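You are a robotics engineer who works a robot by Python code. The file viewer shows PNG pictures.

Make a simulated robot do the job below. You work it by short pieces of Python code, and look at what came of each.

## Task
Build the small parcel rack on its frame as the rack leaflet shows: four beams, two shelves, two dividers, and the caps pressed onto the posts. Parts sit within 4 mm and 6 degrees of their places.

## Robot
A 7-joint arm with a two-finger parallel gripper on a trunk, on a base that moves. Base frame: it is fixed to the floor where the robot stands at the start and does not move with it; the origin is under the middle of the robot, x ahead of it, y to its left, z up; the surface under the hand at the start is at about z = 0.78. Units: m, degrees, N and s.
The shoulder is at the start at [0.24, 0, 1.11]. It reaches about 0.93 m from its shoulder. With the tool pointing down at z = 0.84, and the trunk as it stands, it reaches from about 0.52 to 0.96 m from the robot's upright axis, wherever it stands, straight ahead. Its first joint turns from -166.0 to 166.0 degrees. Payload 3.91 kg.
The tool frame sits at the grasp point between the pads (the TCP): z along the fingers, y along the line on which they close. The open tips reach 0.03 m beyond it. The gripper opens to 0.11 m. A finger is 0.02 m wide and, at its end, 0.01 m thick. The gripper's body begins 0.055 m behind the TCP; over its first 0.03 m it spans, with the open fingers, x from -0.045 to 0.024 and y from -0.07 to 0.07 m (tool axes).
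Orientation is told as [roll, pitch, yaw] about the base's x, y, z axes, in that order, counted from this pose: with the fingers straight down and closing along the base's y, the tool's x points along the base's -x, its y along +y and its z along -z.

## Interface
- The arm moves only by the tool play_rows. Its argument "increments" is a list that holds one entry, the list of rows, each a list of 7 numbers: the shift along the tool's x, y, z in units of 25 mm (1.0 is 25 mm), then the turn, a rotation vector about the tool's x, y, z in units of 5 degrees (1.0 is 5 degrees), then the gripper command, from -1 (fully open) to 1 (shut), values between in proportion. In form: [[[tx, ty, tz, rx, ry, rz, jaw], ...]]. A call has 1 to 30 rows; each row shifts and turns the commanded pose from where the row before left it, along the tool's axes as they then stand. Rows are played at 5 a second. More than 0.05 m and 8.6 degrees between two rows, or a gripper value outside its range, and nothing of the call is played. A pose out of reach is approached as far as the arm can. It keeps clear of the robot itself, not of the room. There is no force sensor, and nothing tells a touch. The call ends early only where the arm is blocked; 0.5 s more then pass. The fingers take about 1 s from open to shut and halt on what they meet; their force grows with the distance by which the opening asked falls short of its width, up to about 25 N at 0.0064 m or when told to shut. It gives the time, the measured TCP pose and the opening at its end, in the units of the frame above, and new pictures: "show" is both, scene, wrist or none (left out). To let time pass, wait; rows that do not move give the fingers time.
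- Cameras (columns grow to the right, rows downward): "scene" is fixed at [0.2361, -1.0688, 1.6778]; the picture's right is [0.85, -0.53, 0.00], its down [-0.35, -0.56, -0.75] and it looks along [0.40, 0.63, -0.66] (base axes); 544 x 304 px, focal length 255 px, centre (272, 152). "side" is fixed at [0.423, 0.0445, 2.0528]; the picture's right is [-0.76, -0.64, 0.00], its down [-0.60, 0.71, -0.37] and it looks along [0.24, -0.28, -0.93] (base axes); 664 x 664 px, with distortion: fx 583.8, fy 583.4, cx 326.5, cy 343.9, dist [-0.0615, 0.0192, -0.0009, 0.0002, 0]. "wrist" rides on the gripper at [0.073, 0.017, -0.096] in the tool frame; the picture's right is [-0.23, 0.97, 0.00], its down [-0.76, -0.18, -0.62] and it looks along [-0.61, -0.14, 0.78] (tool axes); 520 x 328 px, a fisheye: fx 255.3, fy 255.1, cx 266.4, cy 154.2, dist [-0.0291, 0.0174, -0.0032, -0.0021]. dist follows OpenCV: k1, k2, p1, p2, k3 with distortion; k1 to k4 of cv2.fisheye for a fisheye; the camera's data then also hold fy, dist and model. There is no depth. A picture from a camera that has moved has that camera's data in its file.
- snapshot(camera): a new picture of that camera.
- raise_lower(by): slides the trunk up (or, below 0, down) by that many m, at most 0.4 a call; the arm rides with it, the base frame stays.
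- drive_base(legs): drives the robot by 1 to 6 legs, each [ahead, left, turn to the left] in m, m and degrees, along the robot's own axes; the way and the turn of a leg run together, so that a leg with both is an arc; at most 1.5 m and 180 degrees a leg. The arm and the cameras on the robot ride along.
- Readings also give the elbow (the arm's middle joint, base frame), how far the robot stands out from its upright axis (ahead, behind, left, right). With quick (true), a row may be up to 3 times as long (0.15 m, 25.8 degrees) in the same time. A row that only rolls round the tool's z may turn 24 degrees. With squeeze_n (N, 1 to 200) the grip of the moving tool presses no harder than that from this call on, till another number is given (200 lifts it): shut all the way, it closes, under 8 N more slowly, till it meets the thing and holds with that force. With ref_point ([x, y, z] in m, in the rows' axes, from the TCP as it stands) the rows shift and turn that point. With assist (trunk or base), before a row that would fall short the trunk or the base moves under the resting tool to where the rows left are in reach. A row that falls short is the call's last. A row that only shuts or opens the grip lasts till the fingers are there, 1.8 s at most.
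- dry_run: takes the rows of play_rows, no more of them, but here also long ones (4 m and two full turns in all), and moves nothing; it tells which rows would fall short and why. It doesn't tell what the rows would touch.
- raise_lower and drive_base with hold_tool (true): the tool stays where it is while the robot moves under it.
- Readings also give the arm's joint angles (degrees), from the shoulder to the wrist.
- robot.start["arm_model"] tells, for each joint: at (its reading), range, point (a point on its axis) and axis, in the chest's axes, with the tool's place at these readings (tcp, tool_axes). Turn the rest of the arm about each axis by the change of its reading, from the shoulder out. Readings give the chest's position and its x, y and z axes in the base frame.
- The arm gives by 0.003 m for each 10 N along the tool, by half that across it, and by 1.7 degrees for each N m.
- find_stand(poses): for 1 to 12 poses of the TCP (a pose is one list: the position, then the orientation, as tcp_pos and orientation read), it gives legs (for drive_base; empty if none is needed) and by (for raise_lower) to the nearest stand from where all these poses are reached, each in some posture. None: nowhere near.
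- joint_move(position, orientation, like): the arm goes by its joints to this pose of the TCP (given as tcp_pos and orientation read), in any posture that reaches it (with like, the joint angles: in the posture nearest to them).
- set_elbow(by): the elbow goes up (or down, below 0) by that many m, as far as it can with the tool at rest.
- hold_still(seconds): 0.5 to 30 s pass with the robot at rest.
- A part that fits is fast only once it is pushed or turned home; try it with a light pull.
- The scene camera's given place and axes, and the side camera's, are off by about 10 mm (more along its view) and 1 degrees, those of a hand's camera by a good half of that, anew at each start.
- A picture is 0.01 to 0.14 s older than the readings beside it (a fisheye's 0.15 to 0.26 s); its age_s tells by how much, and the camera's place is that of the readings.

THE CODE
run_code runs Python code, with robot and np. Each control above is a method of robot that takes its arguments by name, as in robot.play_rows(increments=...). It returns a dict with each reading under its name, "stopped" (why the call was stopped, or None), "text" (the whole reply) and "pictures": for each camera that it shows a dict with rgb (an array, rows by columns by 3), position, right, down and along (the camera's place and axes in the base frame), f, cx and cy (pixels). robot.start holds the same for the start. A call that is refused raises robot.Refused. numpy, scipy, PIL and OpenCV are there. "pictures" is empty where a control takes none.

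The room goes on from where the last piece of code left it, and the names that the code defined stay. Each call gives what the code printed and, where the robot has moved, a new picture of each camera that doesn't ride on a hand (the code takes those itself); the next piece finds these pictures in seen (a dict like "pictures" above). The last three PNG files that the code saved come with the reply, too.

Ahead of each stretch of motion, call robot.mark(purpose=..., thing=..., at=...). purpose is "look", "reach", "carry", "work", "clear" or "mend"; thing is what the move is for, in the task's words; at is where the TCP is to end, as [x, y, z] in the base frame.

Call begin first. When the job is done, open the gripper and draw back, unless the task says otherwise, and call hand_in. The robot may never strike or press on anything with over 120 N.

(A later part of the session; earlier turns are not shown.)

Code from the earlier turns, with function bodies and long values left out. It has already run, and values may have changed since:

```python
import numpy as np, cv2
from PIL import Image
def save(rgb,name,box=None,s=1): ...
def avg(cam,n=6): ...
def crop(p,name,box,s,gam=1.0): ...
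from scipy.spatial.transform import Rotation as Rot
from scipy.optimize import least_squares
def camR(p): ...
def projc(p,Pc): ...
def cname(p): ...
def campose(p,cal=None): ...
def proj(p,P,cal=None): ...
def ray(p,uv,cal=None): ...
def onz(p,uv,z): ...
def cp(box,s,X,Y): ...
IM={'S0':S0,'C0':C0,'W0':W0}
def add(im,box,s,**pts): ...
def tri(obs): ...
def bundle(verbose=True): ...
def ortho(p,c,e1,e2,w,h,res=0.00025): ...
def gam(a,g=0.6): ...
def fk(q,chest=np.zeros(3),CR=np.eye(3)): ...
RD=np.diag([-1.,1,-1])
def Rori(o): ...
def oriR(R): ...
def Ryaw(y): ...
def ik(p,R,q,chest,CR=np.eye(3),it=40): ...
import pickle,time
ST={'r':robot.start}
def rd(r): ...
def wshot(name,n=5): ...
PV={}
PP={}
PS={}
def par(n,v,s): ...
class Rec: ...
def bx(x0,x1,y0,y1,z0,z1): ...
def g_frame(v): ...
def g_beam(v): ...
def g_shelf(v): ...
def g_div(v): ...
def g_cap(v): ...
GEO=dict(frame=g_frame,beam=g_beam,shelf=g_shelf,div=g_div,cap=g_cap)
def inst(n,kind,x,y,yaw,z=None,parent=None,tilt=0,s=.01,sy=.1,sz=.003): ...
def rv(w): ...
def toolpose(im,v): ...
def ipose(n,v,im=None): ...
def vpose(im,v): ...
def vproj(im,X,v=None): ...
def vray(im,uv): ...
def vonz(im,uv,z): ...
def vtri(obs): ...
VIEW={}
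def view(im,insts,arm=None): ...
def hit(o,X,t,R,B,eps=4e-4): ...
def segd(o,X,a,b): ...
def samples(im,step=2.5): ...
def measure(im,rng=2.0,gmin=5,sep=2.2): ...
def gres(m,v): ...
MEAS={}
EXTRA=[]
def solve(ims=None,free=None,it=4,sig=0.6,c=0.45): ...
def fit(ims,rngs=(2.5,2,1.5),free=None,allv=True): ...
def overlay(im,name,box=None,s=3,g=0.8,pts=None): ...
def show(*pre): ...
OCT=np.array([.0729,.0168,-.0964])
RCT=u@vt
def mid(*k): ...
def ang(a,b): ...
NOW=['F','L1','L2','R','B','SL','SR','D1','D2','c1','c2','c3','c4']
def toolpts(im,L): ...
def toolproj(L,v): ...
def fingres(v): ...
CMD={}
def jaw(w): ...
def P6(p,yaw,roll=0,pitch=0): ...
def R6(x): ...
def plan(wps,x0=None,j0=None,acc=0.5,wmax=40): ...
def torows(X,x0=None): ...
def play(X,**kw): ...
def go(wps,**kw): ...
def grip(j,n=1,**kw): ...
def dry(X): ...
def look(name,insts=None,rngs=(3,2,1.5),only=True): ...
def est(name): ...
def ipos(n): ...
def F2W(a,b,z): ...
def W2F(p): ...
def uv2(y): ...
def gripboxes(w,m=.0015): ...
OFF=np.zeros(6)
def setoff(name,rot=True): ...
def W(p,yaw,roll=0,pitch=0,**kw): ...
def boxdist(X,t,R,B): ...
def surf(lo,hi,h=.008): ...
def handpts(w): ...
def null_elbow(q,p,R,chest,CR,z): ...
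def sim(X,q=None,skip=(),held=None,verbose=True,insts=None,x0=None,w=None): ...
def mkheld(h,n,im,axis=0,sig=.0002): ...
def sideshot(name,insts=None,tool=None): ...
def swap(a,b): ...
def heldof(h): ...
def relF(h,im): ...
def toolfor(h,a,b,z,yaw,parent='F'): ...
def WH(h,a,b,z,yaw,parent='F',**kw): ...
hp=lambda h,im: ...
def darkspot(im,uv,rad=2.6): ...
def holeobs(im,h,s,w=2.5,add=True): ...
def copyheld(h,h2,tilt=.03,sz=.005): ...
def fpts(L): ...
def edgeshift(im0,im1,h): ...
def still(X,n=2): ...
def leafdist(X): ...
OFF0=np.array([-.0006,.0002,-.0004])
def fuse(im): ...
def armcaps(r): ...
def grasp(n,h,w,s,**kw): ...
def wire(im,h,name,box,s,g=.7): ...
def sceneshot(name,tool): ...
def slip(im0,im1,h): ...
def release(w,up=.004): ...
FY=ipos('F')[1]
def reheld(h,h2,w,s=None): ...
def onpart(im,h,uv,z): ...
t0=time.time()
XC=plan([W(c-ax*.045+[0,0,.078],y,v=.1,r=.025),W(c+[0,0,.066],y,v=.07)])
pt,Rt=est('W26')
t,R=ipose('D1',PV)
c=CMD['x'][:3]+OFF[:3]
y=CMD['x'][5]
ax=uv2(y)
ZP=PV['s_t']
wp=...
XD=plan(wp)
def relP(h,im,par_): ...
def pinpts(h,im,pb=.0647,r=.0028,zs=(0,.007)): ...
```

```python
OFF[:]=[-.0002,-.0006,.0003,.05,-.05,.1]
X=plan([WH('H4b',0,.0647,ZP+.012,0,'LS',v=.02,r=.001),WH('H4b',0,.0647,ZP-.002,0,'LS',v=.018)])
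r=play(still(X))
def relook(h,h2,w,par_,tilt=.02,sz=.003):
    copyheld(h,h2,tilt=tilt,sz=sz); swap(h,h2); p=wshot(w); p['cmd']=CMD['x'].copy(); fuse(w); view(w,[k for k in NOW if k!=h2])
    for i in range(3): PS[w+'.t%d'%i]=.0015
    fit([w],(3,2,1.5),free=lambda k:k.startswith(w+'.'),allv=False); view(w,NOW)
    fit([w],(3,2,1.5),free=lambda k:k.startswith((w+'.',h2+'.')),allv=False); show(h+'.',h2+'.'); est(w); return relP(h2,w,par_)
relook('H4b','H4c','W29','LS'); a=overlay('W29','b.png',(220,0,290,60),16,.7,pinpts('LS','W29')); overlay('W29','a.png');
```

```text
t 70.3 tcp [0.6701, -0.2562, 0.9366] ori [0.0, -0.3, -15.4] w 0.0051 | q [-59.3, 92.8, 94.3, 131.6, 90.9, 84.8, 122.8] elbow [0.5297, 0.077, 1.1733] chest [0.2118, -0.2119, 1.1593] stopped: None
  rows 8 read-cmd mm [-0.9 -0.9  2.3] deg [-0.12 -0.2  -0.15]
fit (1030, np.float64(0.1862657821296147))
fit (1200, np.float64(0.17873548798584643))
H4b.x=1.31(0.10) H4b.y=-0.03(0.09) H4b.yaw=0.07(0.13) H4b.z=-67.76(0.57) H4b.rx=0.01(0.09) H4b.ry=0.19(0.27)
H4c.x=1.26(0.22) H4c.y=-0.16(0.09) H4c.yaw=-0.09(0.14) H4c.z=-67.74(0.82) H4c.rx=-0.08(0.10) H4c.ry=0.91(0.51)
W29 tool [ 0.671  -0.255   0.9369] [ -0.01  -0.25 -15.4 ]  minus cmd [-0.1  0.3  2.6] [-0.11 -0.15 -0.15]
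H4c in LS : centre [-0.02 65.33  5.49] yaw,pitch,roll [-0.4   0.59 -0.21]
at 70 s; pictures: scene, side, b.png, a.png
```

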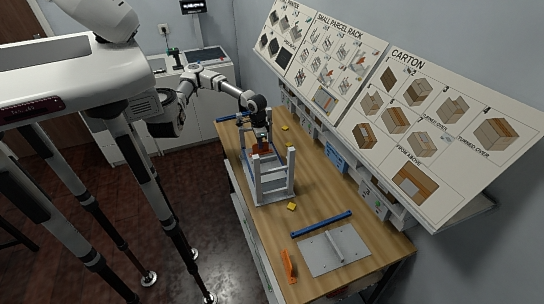

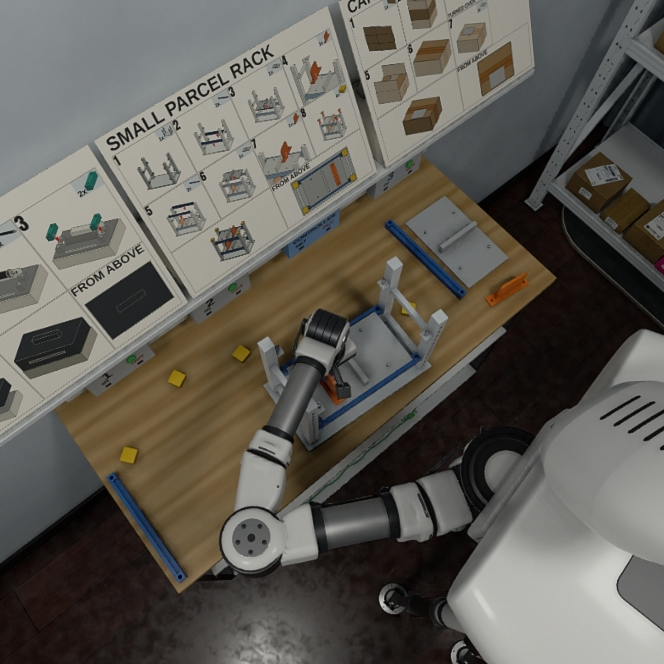

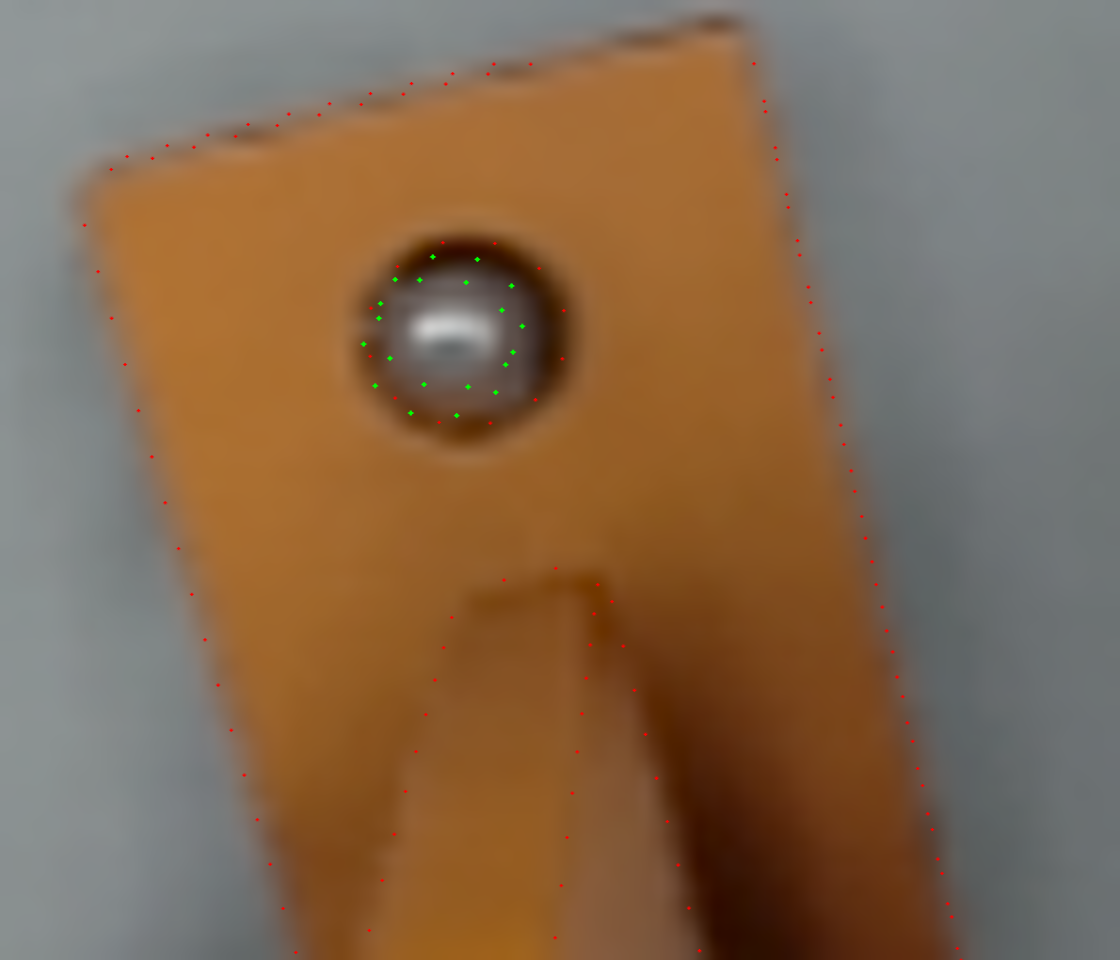

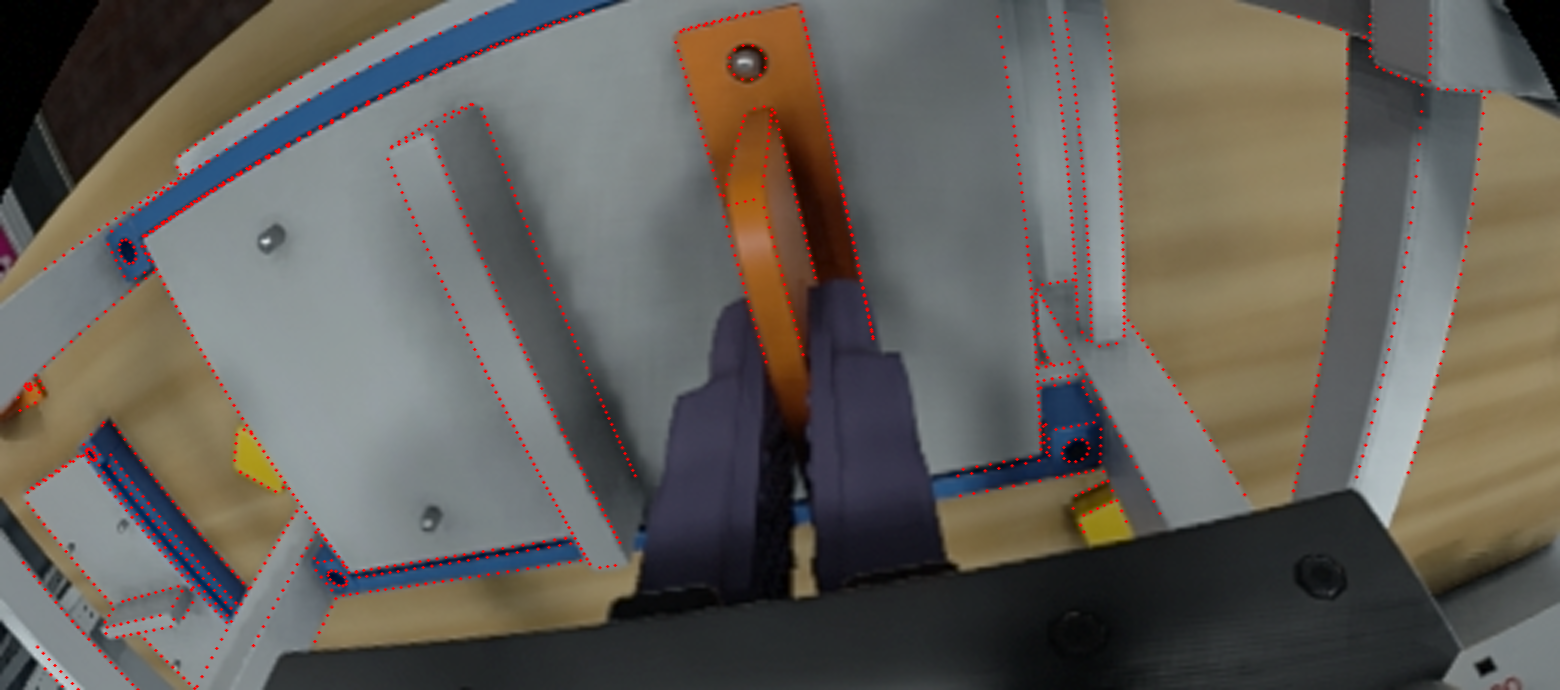

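```python
def cubepts(im,c,h):
    pt,Rt=toolpose(IM[im]['toolview'],PV); s=np.array([[i,j,k] for i in(-1,1) for j in(-1,1) for k in(-1,1)]); return pt+(OCT+(c+s*h)@RCT.T)@Rt.T
L=[]
for im in('S3','S10','S12','S15','S16','S17'):
    X=cubepts(im,np.array([0,0,-.016]),np.array([.011,.011,.011])); u=vproj(im,X).mean(0).round().astype(int)
    L.append(overlay(im,'a.png',(u[0]-16,u[1]-16,u[0]+16,u[1]+16),15,.6,X))
Image.fromarray(np.vstack([np.hstack(L[:3]),np.hstack(L[3:])])).save('a.png')
```

```text
at 70 s; pictures: a.png
```

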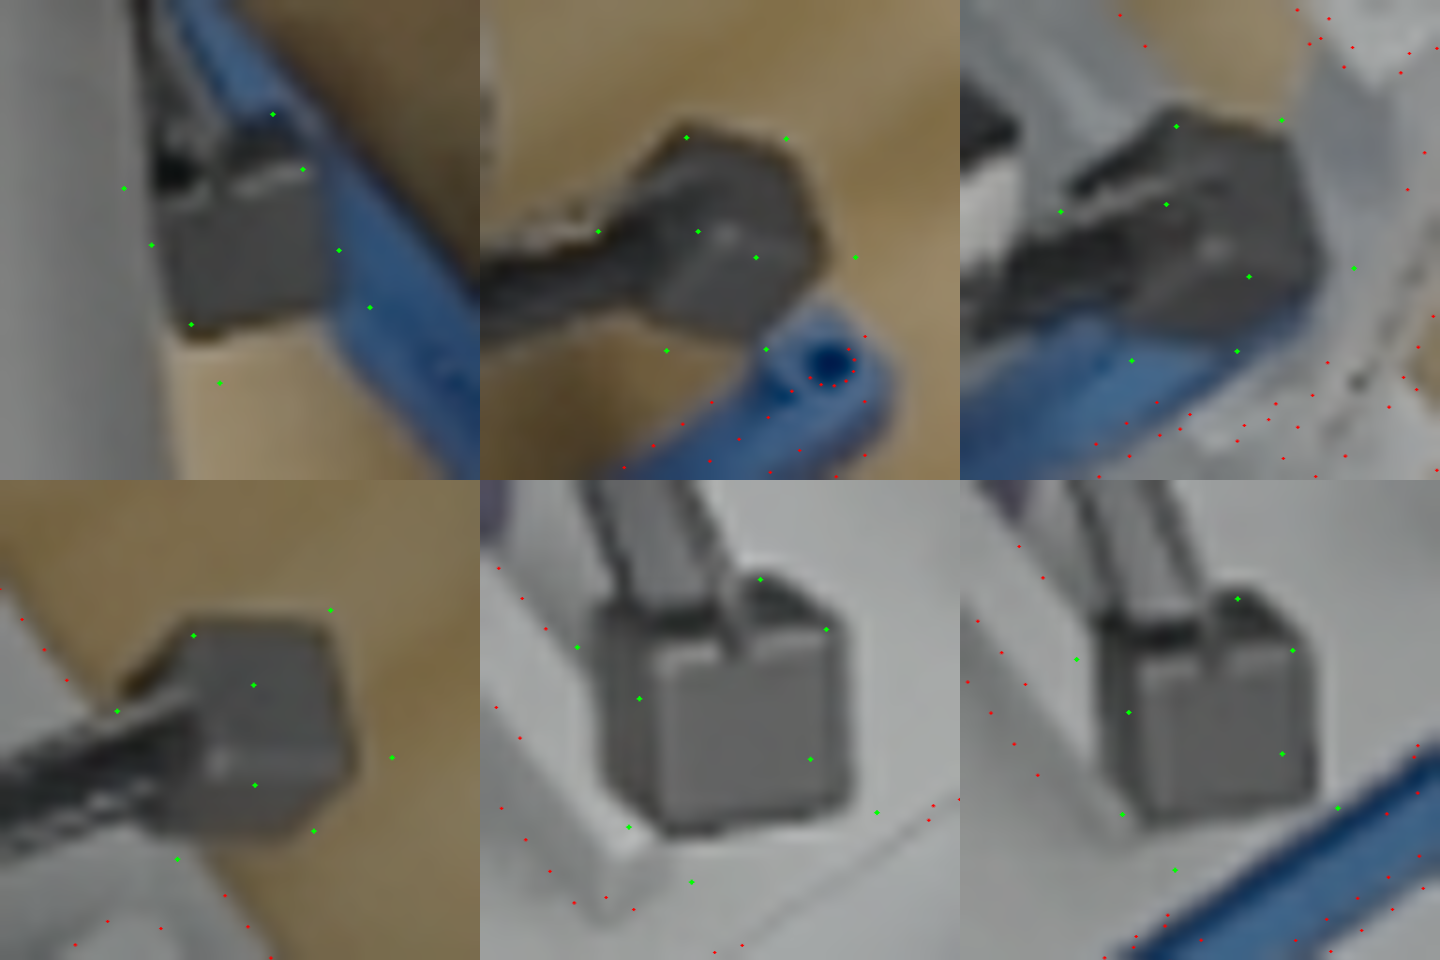

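```python
s_=open('lib.py').read()
i0=s_.index('def samples'); i1=s_.index('def measure'); f_=s_[i0:i1].replace("for a,b,r in VIEW[im]['arm']: ok&=segd(o,X,a,b)>r","for ai,(a,b,r) in enumerate(VIEW[im]['arm']):\n                if not(n=='CUBE' and ai==7): ok&=segd(o,X,a,b)>(r if n!='CUBE' or ai!=6 else .007)")
exec(f_)
GEO['cube']=lambda v:([bx(-v['k_x'],v['k_x'],-v['k_y'],v['k_y'],-v['k_z'],v['k_z'])],[])
cv=['S10','S12','S15','S16','S17','S11']
best=None
def setcube(Rtool):
    Rl=RD@Rtool; c=RD@(OCT+RCT@np.array([0,0,-.014]))
    f=lambda x:Rot.from_matrix((rv([0,0,x[0]])@rv([x[1],x[2],0])).T@Rl).as_rotvec()
    s=min((least_squares(f,x0) for x0 in([0,0,0],[1.5,2,0],[-1.5,2,0],[3,0,2])),key=lambda s:s.cost).x
    inst('CUBE','cube',c[0],c[1],np.degrees(s[0]),z=c[2],parent='tool',tilt=.2,s=.004,sy=.2,sz=.004)
    for k,v in zip(('rx','ry'),s[1:]): PV['CUBE.'+k]=PP['CUBE.'+k]=v
    for k in 'xyz': par('k_'+k,.01,.002)
for im in cv:
    if 'CUBE' not in VIEW[im]['insts']: VIEW[im]['insts'].append('CUBE')
keep={im:list(VIEW[im]['insts']) for im in cv}
for im in cv: VIEW[im]['insts']=['CUBE']
for name,Rq in dict(cam=RCT,noyaw=rv([0,0,-np.radians(13.1)])@RCT,neg=rv([0,0,-np.radians(26)])@RCT,roll=RCT@rv([0,0,.2]),roll2=RCT@rv([0,0,-.2])).items():
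    setcube(Rq); print(name,end=' '); ex=EXTRA[:]; EXTRA[:]=[]
    for r_ in(3,2.5,2,1.5,1.2,1.2):
        for im in cv: MEAS[im]=measure(im,r_)
        o=solve(cv,lambda k:k.startswith(('CUBE','k_')),c=max(.3,.3*r_))
    EXTRA[:]=ex; print(o); show('CUBE','k_')
    if best is None or o[1]/o[0]<best[0]: best=(o[1]/o[0],{k:PV[k] for k in PV if k.startswith(('CUBE','k_'))})
PV.update(best[1]); PP.update(best[1])
L=[]
for im in cv:
    u=vproj(im,ipose('CUBE',PV,im)[0])[0].round().astype(int); L.append(overlay(im,'a.png',(u[0]-16,u[1]-16,u[0]+16,u[1]+16),15,.6))
Image.fromarray(np.vstack([np.hstack(L[:3]),np.hstack(L[3:])])).save('a.png')
for im in cv: VIEW[im]['insts']=keep[im]; MEAS[im]=measure(im,1.5)
```

```text
cam (87, np.float64(0.18637647580736913))
CUBE.x=-80.98(0.34) CUBE.y=18.14(0.42) CUBE.yaw=79.27(5.02) CUBE.z=111.41(1.02) CUBE.rx=141.17(2.49) CUBE.ry=-15.65(6.67)
k_x=11.14(0.26) k_y=11.07(0.29) k_z=10.85(0.63)
noyaw (81, np.float64(0.1855220218214415))
CUBE.x=-81.11(0.39) CUBE.y=18.13(0.45) CUBE.yaw=76.69(4.54) CUBE.z=111.21(1.08) CUBE.rx=-216.26(2.58) CUBE.ry=17.33(8.83)
k_x=11.20(0.29) k_y=11.01(0.30) k_z=10.78(0.69)
neg (71, np.float64(0.2179132148526522))
CUBE.x=-80.71(0.47) CUBE.y=18.36(0.45) CUBE.yaw=80.34(4.25) CUBE.z=111.15(1.48) CUBE.rx=-218.57(3.76) CUBE.ry=17.19(8.84)
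k_x=11.34(0.28) k_y=10.83(0.37) k_z=11.38(0.79)
roll (96, np.float64(0.16517132066168744))
CUBE.x=-80.97(0.31) CUBE.y=18.37(0.35) CUBE.yaw=89.53(4.52) CUBE.z=111.88(0.92) CUBE.rx=138.06(2.56) CUBE.ry=-30.15(6.00)
k_x=11.10(0.24) k_y=11.10(0.28) k_z=10.63(0.54)
roll2 (71, np.float64(0.1978072524955277))
CUBE.x=-81.02(0.45) CUBE.y=17.52(0.71) CUBE.yaw=57.96(6.46) CUBE.z=110.20(1.39) CUBE.rx=144.64(2.53) CUBE.ry=12.74(8.48)
k_x=11.35(0.48) k_y=11.08(0.30) k_z=11.29(1.12)
at 70 s; pictures: a.png
```

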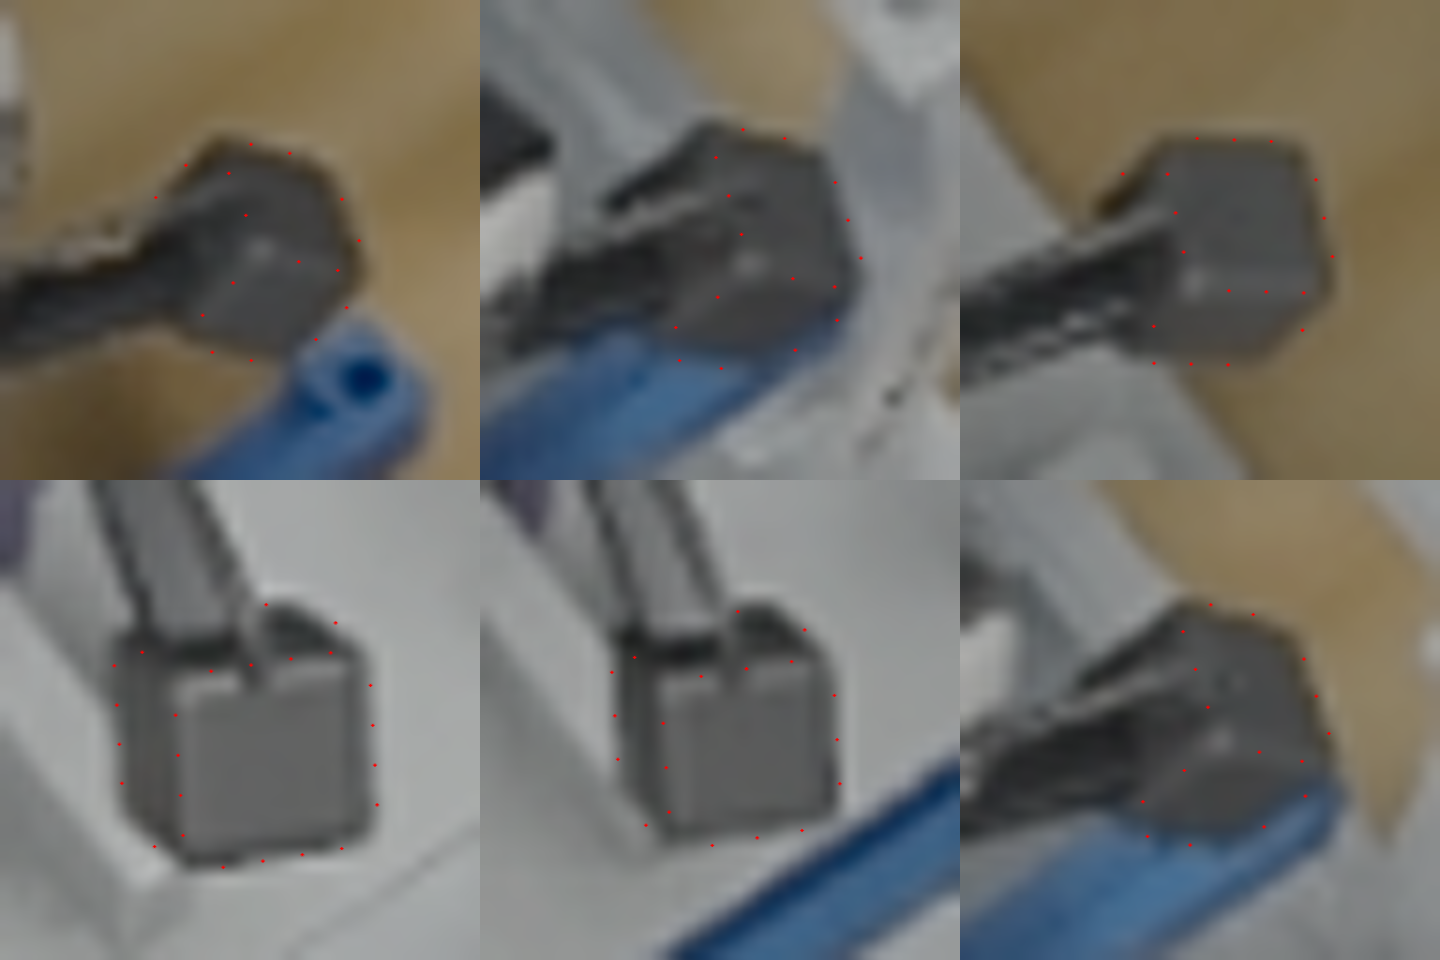

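```python
def sideshot(name,insts=None,tool=None):
    p=avg('side',3); IM[name]=p
    if tool: p['toolview']=tool
    view(name,list(insts or NOW)+(['CUBE'] if tool else []),armcaps(ST['r'])); return p
for k in('CUBE.yaw','CUBE.rx','CUBE.ry'): PS[k]=.03
inst('LD','div',0,.065,0,z=.0053,parent='LS',tilt=.004,s=.001,sy=.008,sz=.0008); swap('H4c','LD')
OFF[:]=[*OFF0,0,0,0]; XA,x=release(.04,.002)
c,y=ipos('L1'); print(c,y); show('L1')
wp=[W(F2W(0,.0647,.21),FY,v=.15,r=.02),W(F2W(0,.085,.345),FY+32,v=.22,r=.04),W(F2W(-.02,.33,.33),FY+100,v=.22,r=.08),W(c+[0,0,.10],y,v=.22,r=.03,j=jaw(.045)),W(c+[0,0,.0335],y,v=.09)]
XB=plan(wp,x0=x,j0=jaw(.04),wmax=42); sim(np.vstack([XA[1:],XB])); dry(np.vstack([XA,XB])); print(len(XB),np.abs(np.array(torows(XB,x))).max(0))
```

```text
[0.7677 0.2123 0.7796] 169.67940299805161
L1.x=767.71(0.38) L1.y=212.29(0.34) L1.yaw=169.68(0.04)
sim rows 30 ik err 0.0000 q end [-76.1   86.25 107.62  67.13  86.57  72.36  18.85   1.13] min [-85.1  86.2  71.2  67.1  65.2  72.4  18.1   1.1] max [-59.  107.8 107.6 131.3  91.   95.5 123.    1.3]
  near: fing-L1 14@28, fing-LD 17@0, body-F 30@0, fing-LS 31@0, cam-F 34@0
dry: every row is in reach
29 [1.1196 0.96   1.4006 0.0056 0.0072 1.6261 0.2727]
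at 70 s; pictures: scene, side
```

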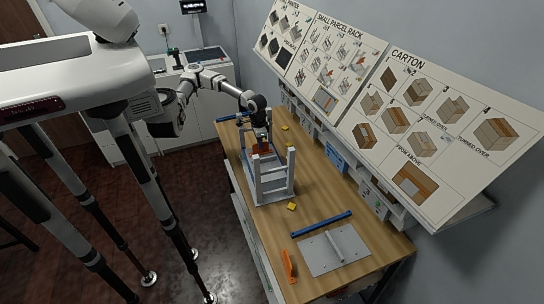

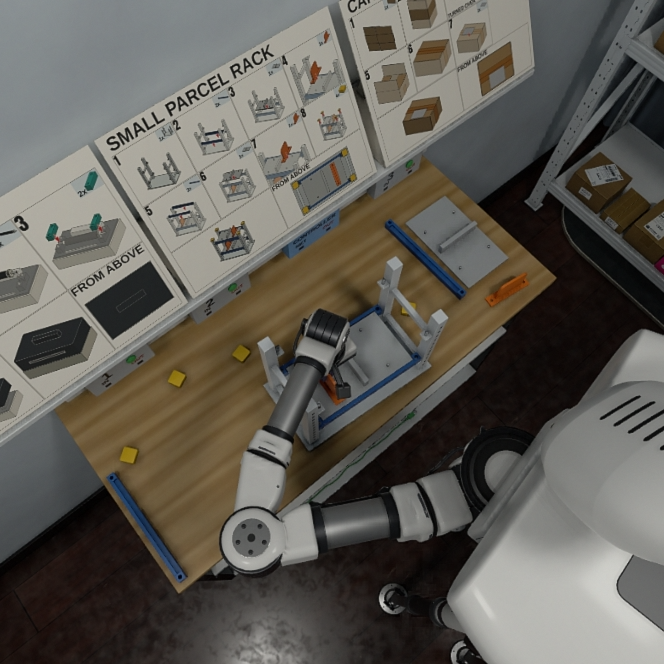

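```python
robot.mark(purpose='clear',thing='lower divider',at=[float(u) for u in x[:3]])
play(XA)
robot.mark(purpose='reach',thing='third beam',at=[float(u) for u in c+[0,0,.0335]])
r=play(still(XB,1)); look('W30'); pt,Rt=est('W30'); t,R=ipose('L1',PV); print('tool in beam',(pt-t)@R*1000); sideshot('S20',tool='W30')
overlay('W30','a.png'); overlay('S20','b.png',(60,230,470,620),3.2);
```

```text
t 71.4 tcp [0.6709, -0.2549, 0.9358] ori [0.0, -0.3, -15.4] w 0.0403 | q [-59.5, 92.8, 94.4, 131.6, 91.0, 84.8, 122.9] elbow [0.5281, 0.0791, 1.1742] chest [0.2123, -0.2119, 1.1591] stopped: None
  rows 2 read-cmd mm [-0.1  0.4 -0.5] deg [-0.12 -0.2  -0.15]
t 77.6 tcp [0.7698, 0.212, 0.8128] ori [-0.1, -0.2, 169.7] w 0.0448 | q [-76.1, 86.1, 107.5, 66.9, 86.8, 72.4, 18.9] elbow [0.4365, 0.1282, 1.1255] chest [0.2134, -0.2131, 1.1602] stopped: None
  rows 30 read-cmd mm [ 1.5 -0.1 -0.7] deg [0.13 0.18 0.02]
fit (84, np.float64(0.4039740744847986))
W30 tool [0.7686 0.2132 0.8137] [ -0.08  -0.1  169.73]  minus cmd [0.3 1.1 0.2] [0.1  0.09 0.05]
tool in beam [-0.7194 -1.025  34.1291]
at 78 s; pictures: scene, side, a.png, b.png
```

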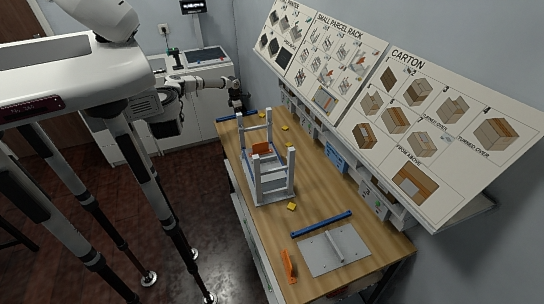

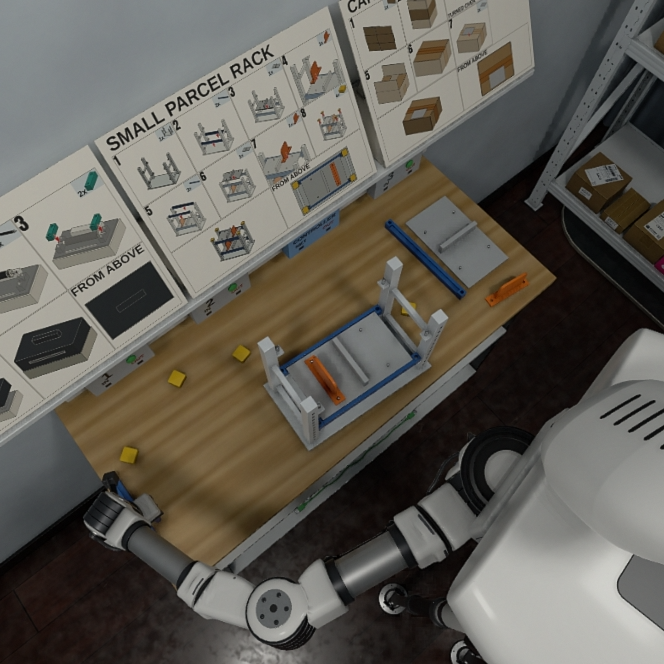

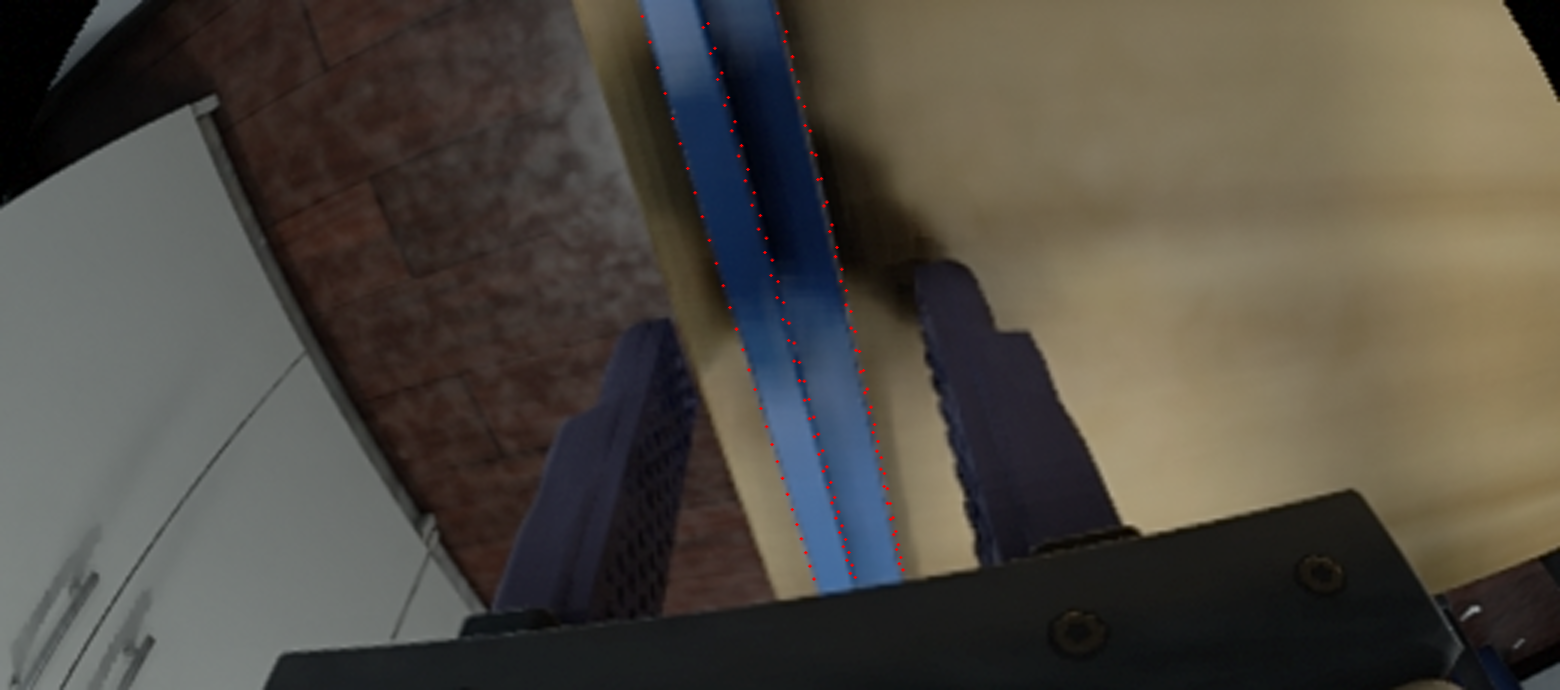

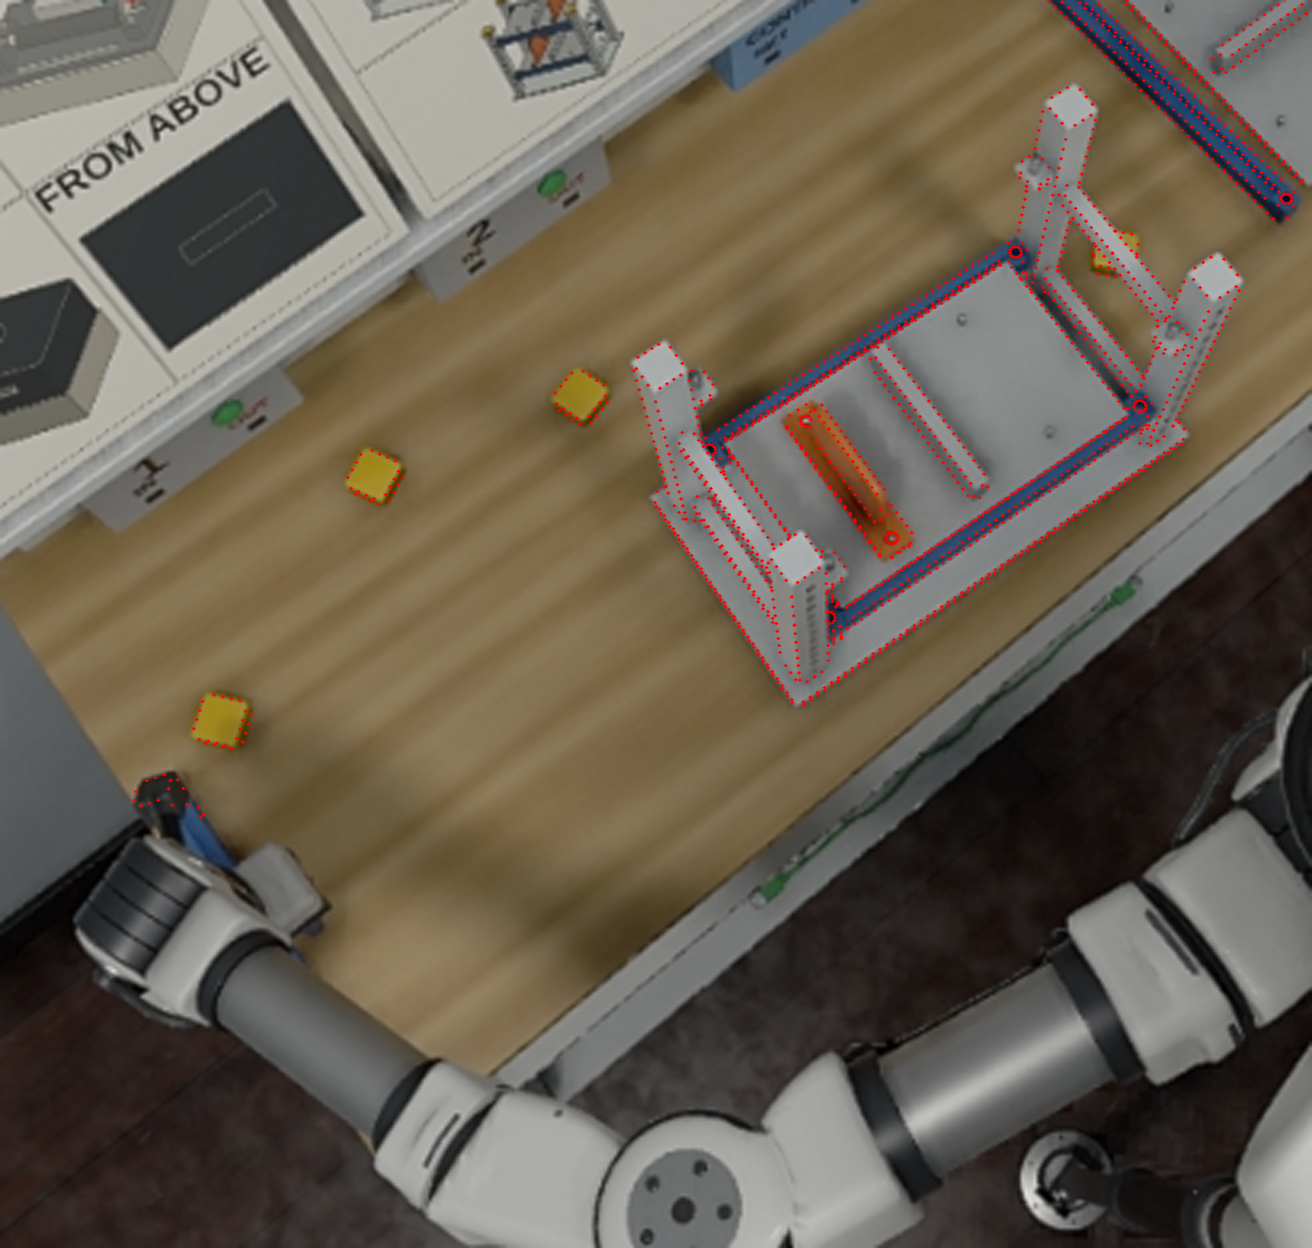

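```python
def look(name,insts=None,rngs=(3,2,1.5)):
    p=wshot(name); p['cmd']=CMD['x'].copy(); fuse(name); view(name,insts or NOW)
    if measure(name,rngs[0]): fit([name],rngs,free=(lambda k:k.startswith(name+'.')),allv=False)
    return p
grasp('L1','H5','W31','S21'); sceneshot('C2','W31')
a=wire('C2','H5','a.png',(210,100,270,130),24)
OFF[:]=[*OFF0,0,0,0]; c=CMD['x'][:3]+OFF[:3]; y=CMD['x'][5]; ZU=PV['f_zu']+.001
wp=[W(c+[0,0,.03],y,v=.1,r=.015),W(c+[-.02,-.07,.30],y-30,v=.22,r=.06),W(F2W(.055,.15,.345),FY+103,v=.22,r=.04),WH('H5',.0705,0,.312,90,v=.18,r=.015),WH('H5',.0705,0,.283,90,v=.06)]
XD=plan(wp); q=sim(XD,held=heldof('H5')); dry(XD)
XE=plan([WH('H5',.0705,0,ZU,90,v=.09)],x0=XD[-1][:6]); sim(XE,q,held=heldof('H5'),x0=XD[-1][:6])
```

```text
t 78.6 tcp [0.7697, 0.212, 0.8128] ori [-0.1, -0.1, 169.7] w 0.0176 | q [-76.1, 86.1, 107.5, 67.0, 86.8, 72.4, 18.9] elbow [0.4365, 0.1282, 1.1255] chest [0.2134, -0.2131, 1.1602] stopped: None
  rows 1 read-cmd mm [ 1.4 -0.1 -0.7] deg [0.12 0.08 0.02]
fit (33161, np.float64(0.1262462013022836))
H5.x=0.98(0.55) H5.y=-0.09(0.15) H5.yaw=-0.12(0.11) H5.z=-33.63(0.82) H5.rx=0.08(0.11) H5.ry=0.04(0.11)
W31 tool [0.7686 0.212  0.813 ] [ -0.09  -0.05 169.7 ]  minus cmd [ 0.3 -0.1 -0.4] [0.1  0.04 0.02]
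sim rows 22 ik err 0.0000 q end [-44.06 109.11  80.26 114.06  68.73  90.72  32.66   1.28] min [-83.7  87.   76.9  67.9  66.1  73.1  18.7   1.1] max [-44.1 110.5 107.1 114.1  86.3  93.5  40.8   1.3]
  near: held-F 10@21, held-c1 29@0, body-leaf 39@21
dry: every row is in reach
sim rows 5 ik err 0.0000 q end [-43.49 104.65  87.82 117.42  76.07  85.19  30.82   1.25] min [-44.  104.6  81.2 114.6  69.6  85.2  30.8   1.3] max [-43.5 108.5  87.8 117.4  76.1  90.   32.4   1.3]
  near: held-F 1@4, body-leaf 39@0
at 79 s; pictures: scene, side, a.png
```

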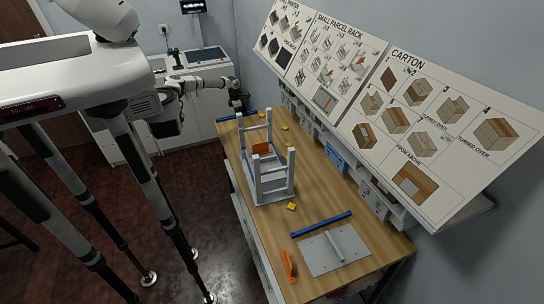

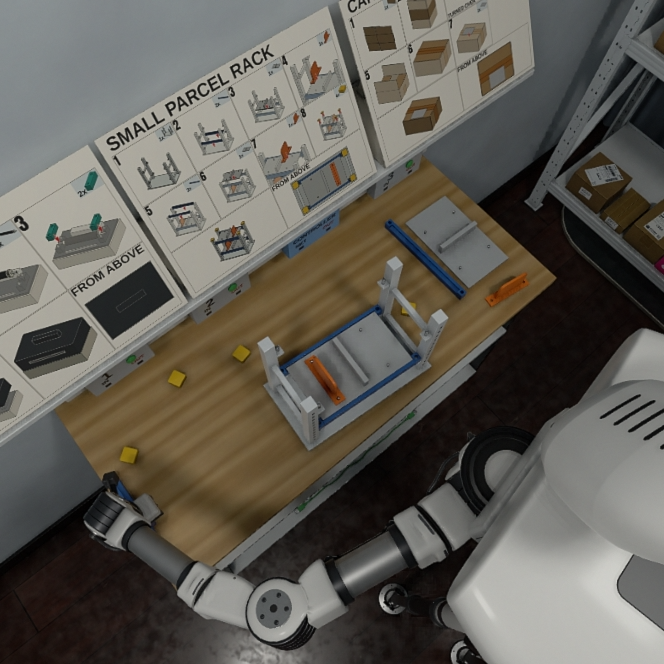

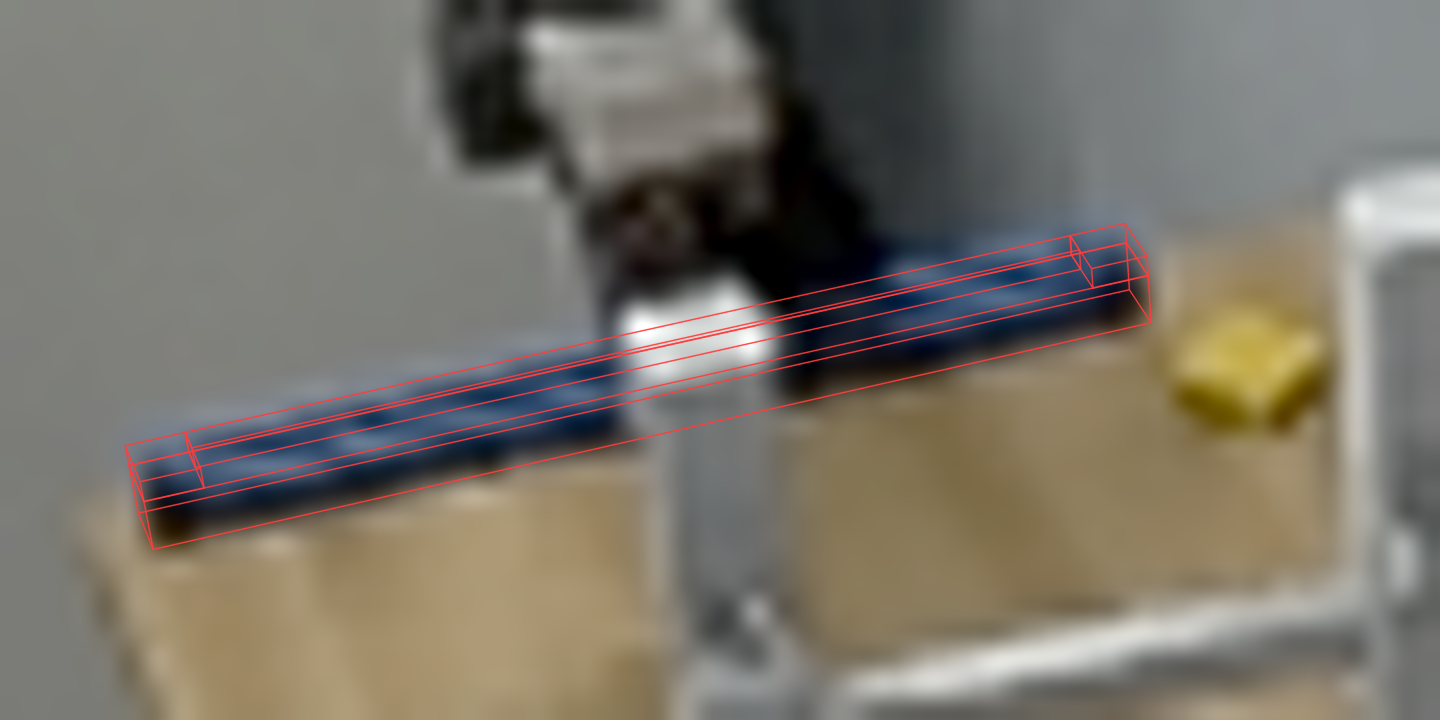

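```python
robot.mark(purpose='carry',thing='upper back beam',at=[float(u) for u in toolfor('H5',.0705,0,ZU,90)[:3]])
r=play(still(XD)); look('W32'); sideshot('S22',tool='W32'); est('W32'); relF('H5','W32')
fit(['W32','S22'],(2,1.5)); est('W32'); relF('H5','W32'); show('H5')
def ends(ims,h,name,s=14,n=20):
    L=[]
    for im in ims:
        row=[]
        for X in hp(h,im):
            u=vproj(im,X)[0].round().astype(int); box=(u[0]-n,u[1]-n,u[0]+n,u[1]+n); row.append(wire(im,h,name,box,s))
        L.append(np.hstack(row))
    Image.fromarray(np.vstack(L)).save(name)
sceneshot('C3','W32'); ends(['S22','C3'],'H5','b.png',18); overlay('W32','a.png'); holeobs('S22','H5',-1,add=False); holeobs('S22','H5',1,add=False)
```

```text
t 83.5 tcp [0.7255, -0.3408, 1.0946] ori [0.1, -0.1, 75.4] w 0.0176 | q [-43.2, 107.4, 79.5, 113.7, 69.9, 92.4, 31.7] elbow [0.5877, -0.0097, 1.2744] chest [0.2132, -0.2121, 1.1598] stopped: None
  rows 24 read-cmd mm [ 1.1 -2.7 -1.8] deg [0.1  0.16 0.24]
fit (645, np.float64(0.24448240232061333))
W32 tool [ 0.7246 -0.3399  1.0959] [ 0.09 -0.08 75.34]  minus cmd [ 0.3 -1.8 -0.5] [0.08 0.15 0.18]
H5 in frame: centre [ 71.73  -1.65 282.87] yaw,pitch,roll [90.18 -0.03  0.17]
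fit (34632, np.float64(0.1274579133728081))
W32 tool [ 0.7246 -0.3397  1.0957] [ 0.09 -0.08 75.34]  minus cmd [ 0.2 -1.5 -0.7] [0.08 0.15 0.18]
H5 in frame: centre [ 71.68  -1.22 282.31] yaw,pitch,roll [90.24 -0.06  0.16]
H5.x=1.26(0.42) H5.y=-0.04(0.14) H5.yaw=-0.06(0.08) H5.z=-33.85(0.76) H5.rx=0.08(0.11) H5.ry=0.02(0.11)
S22 H5 -1 hole seen - predicted px [0.14 0.29]
S22 H5 1 hole seen - predicted px [-3.17  2.96]
at 84 s; pictures: scene, side, b.png, a.png
```

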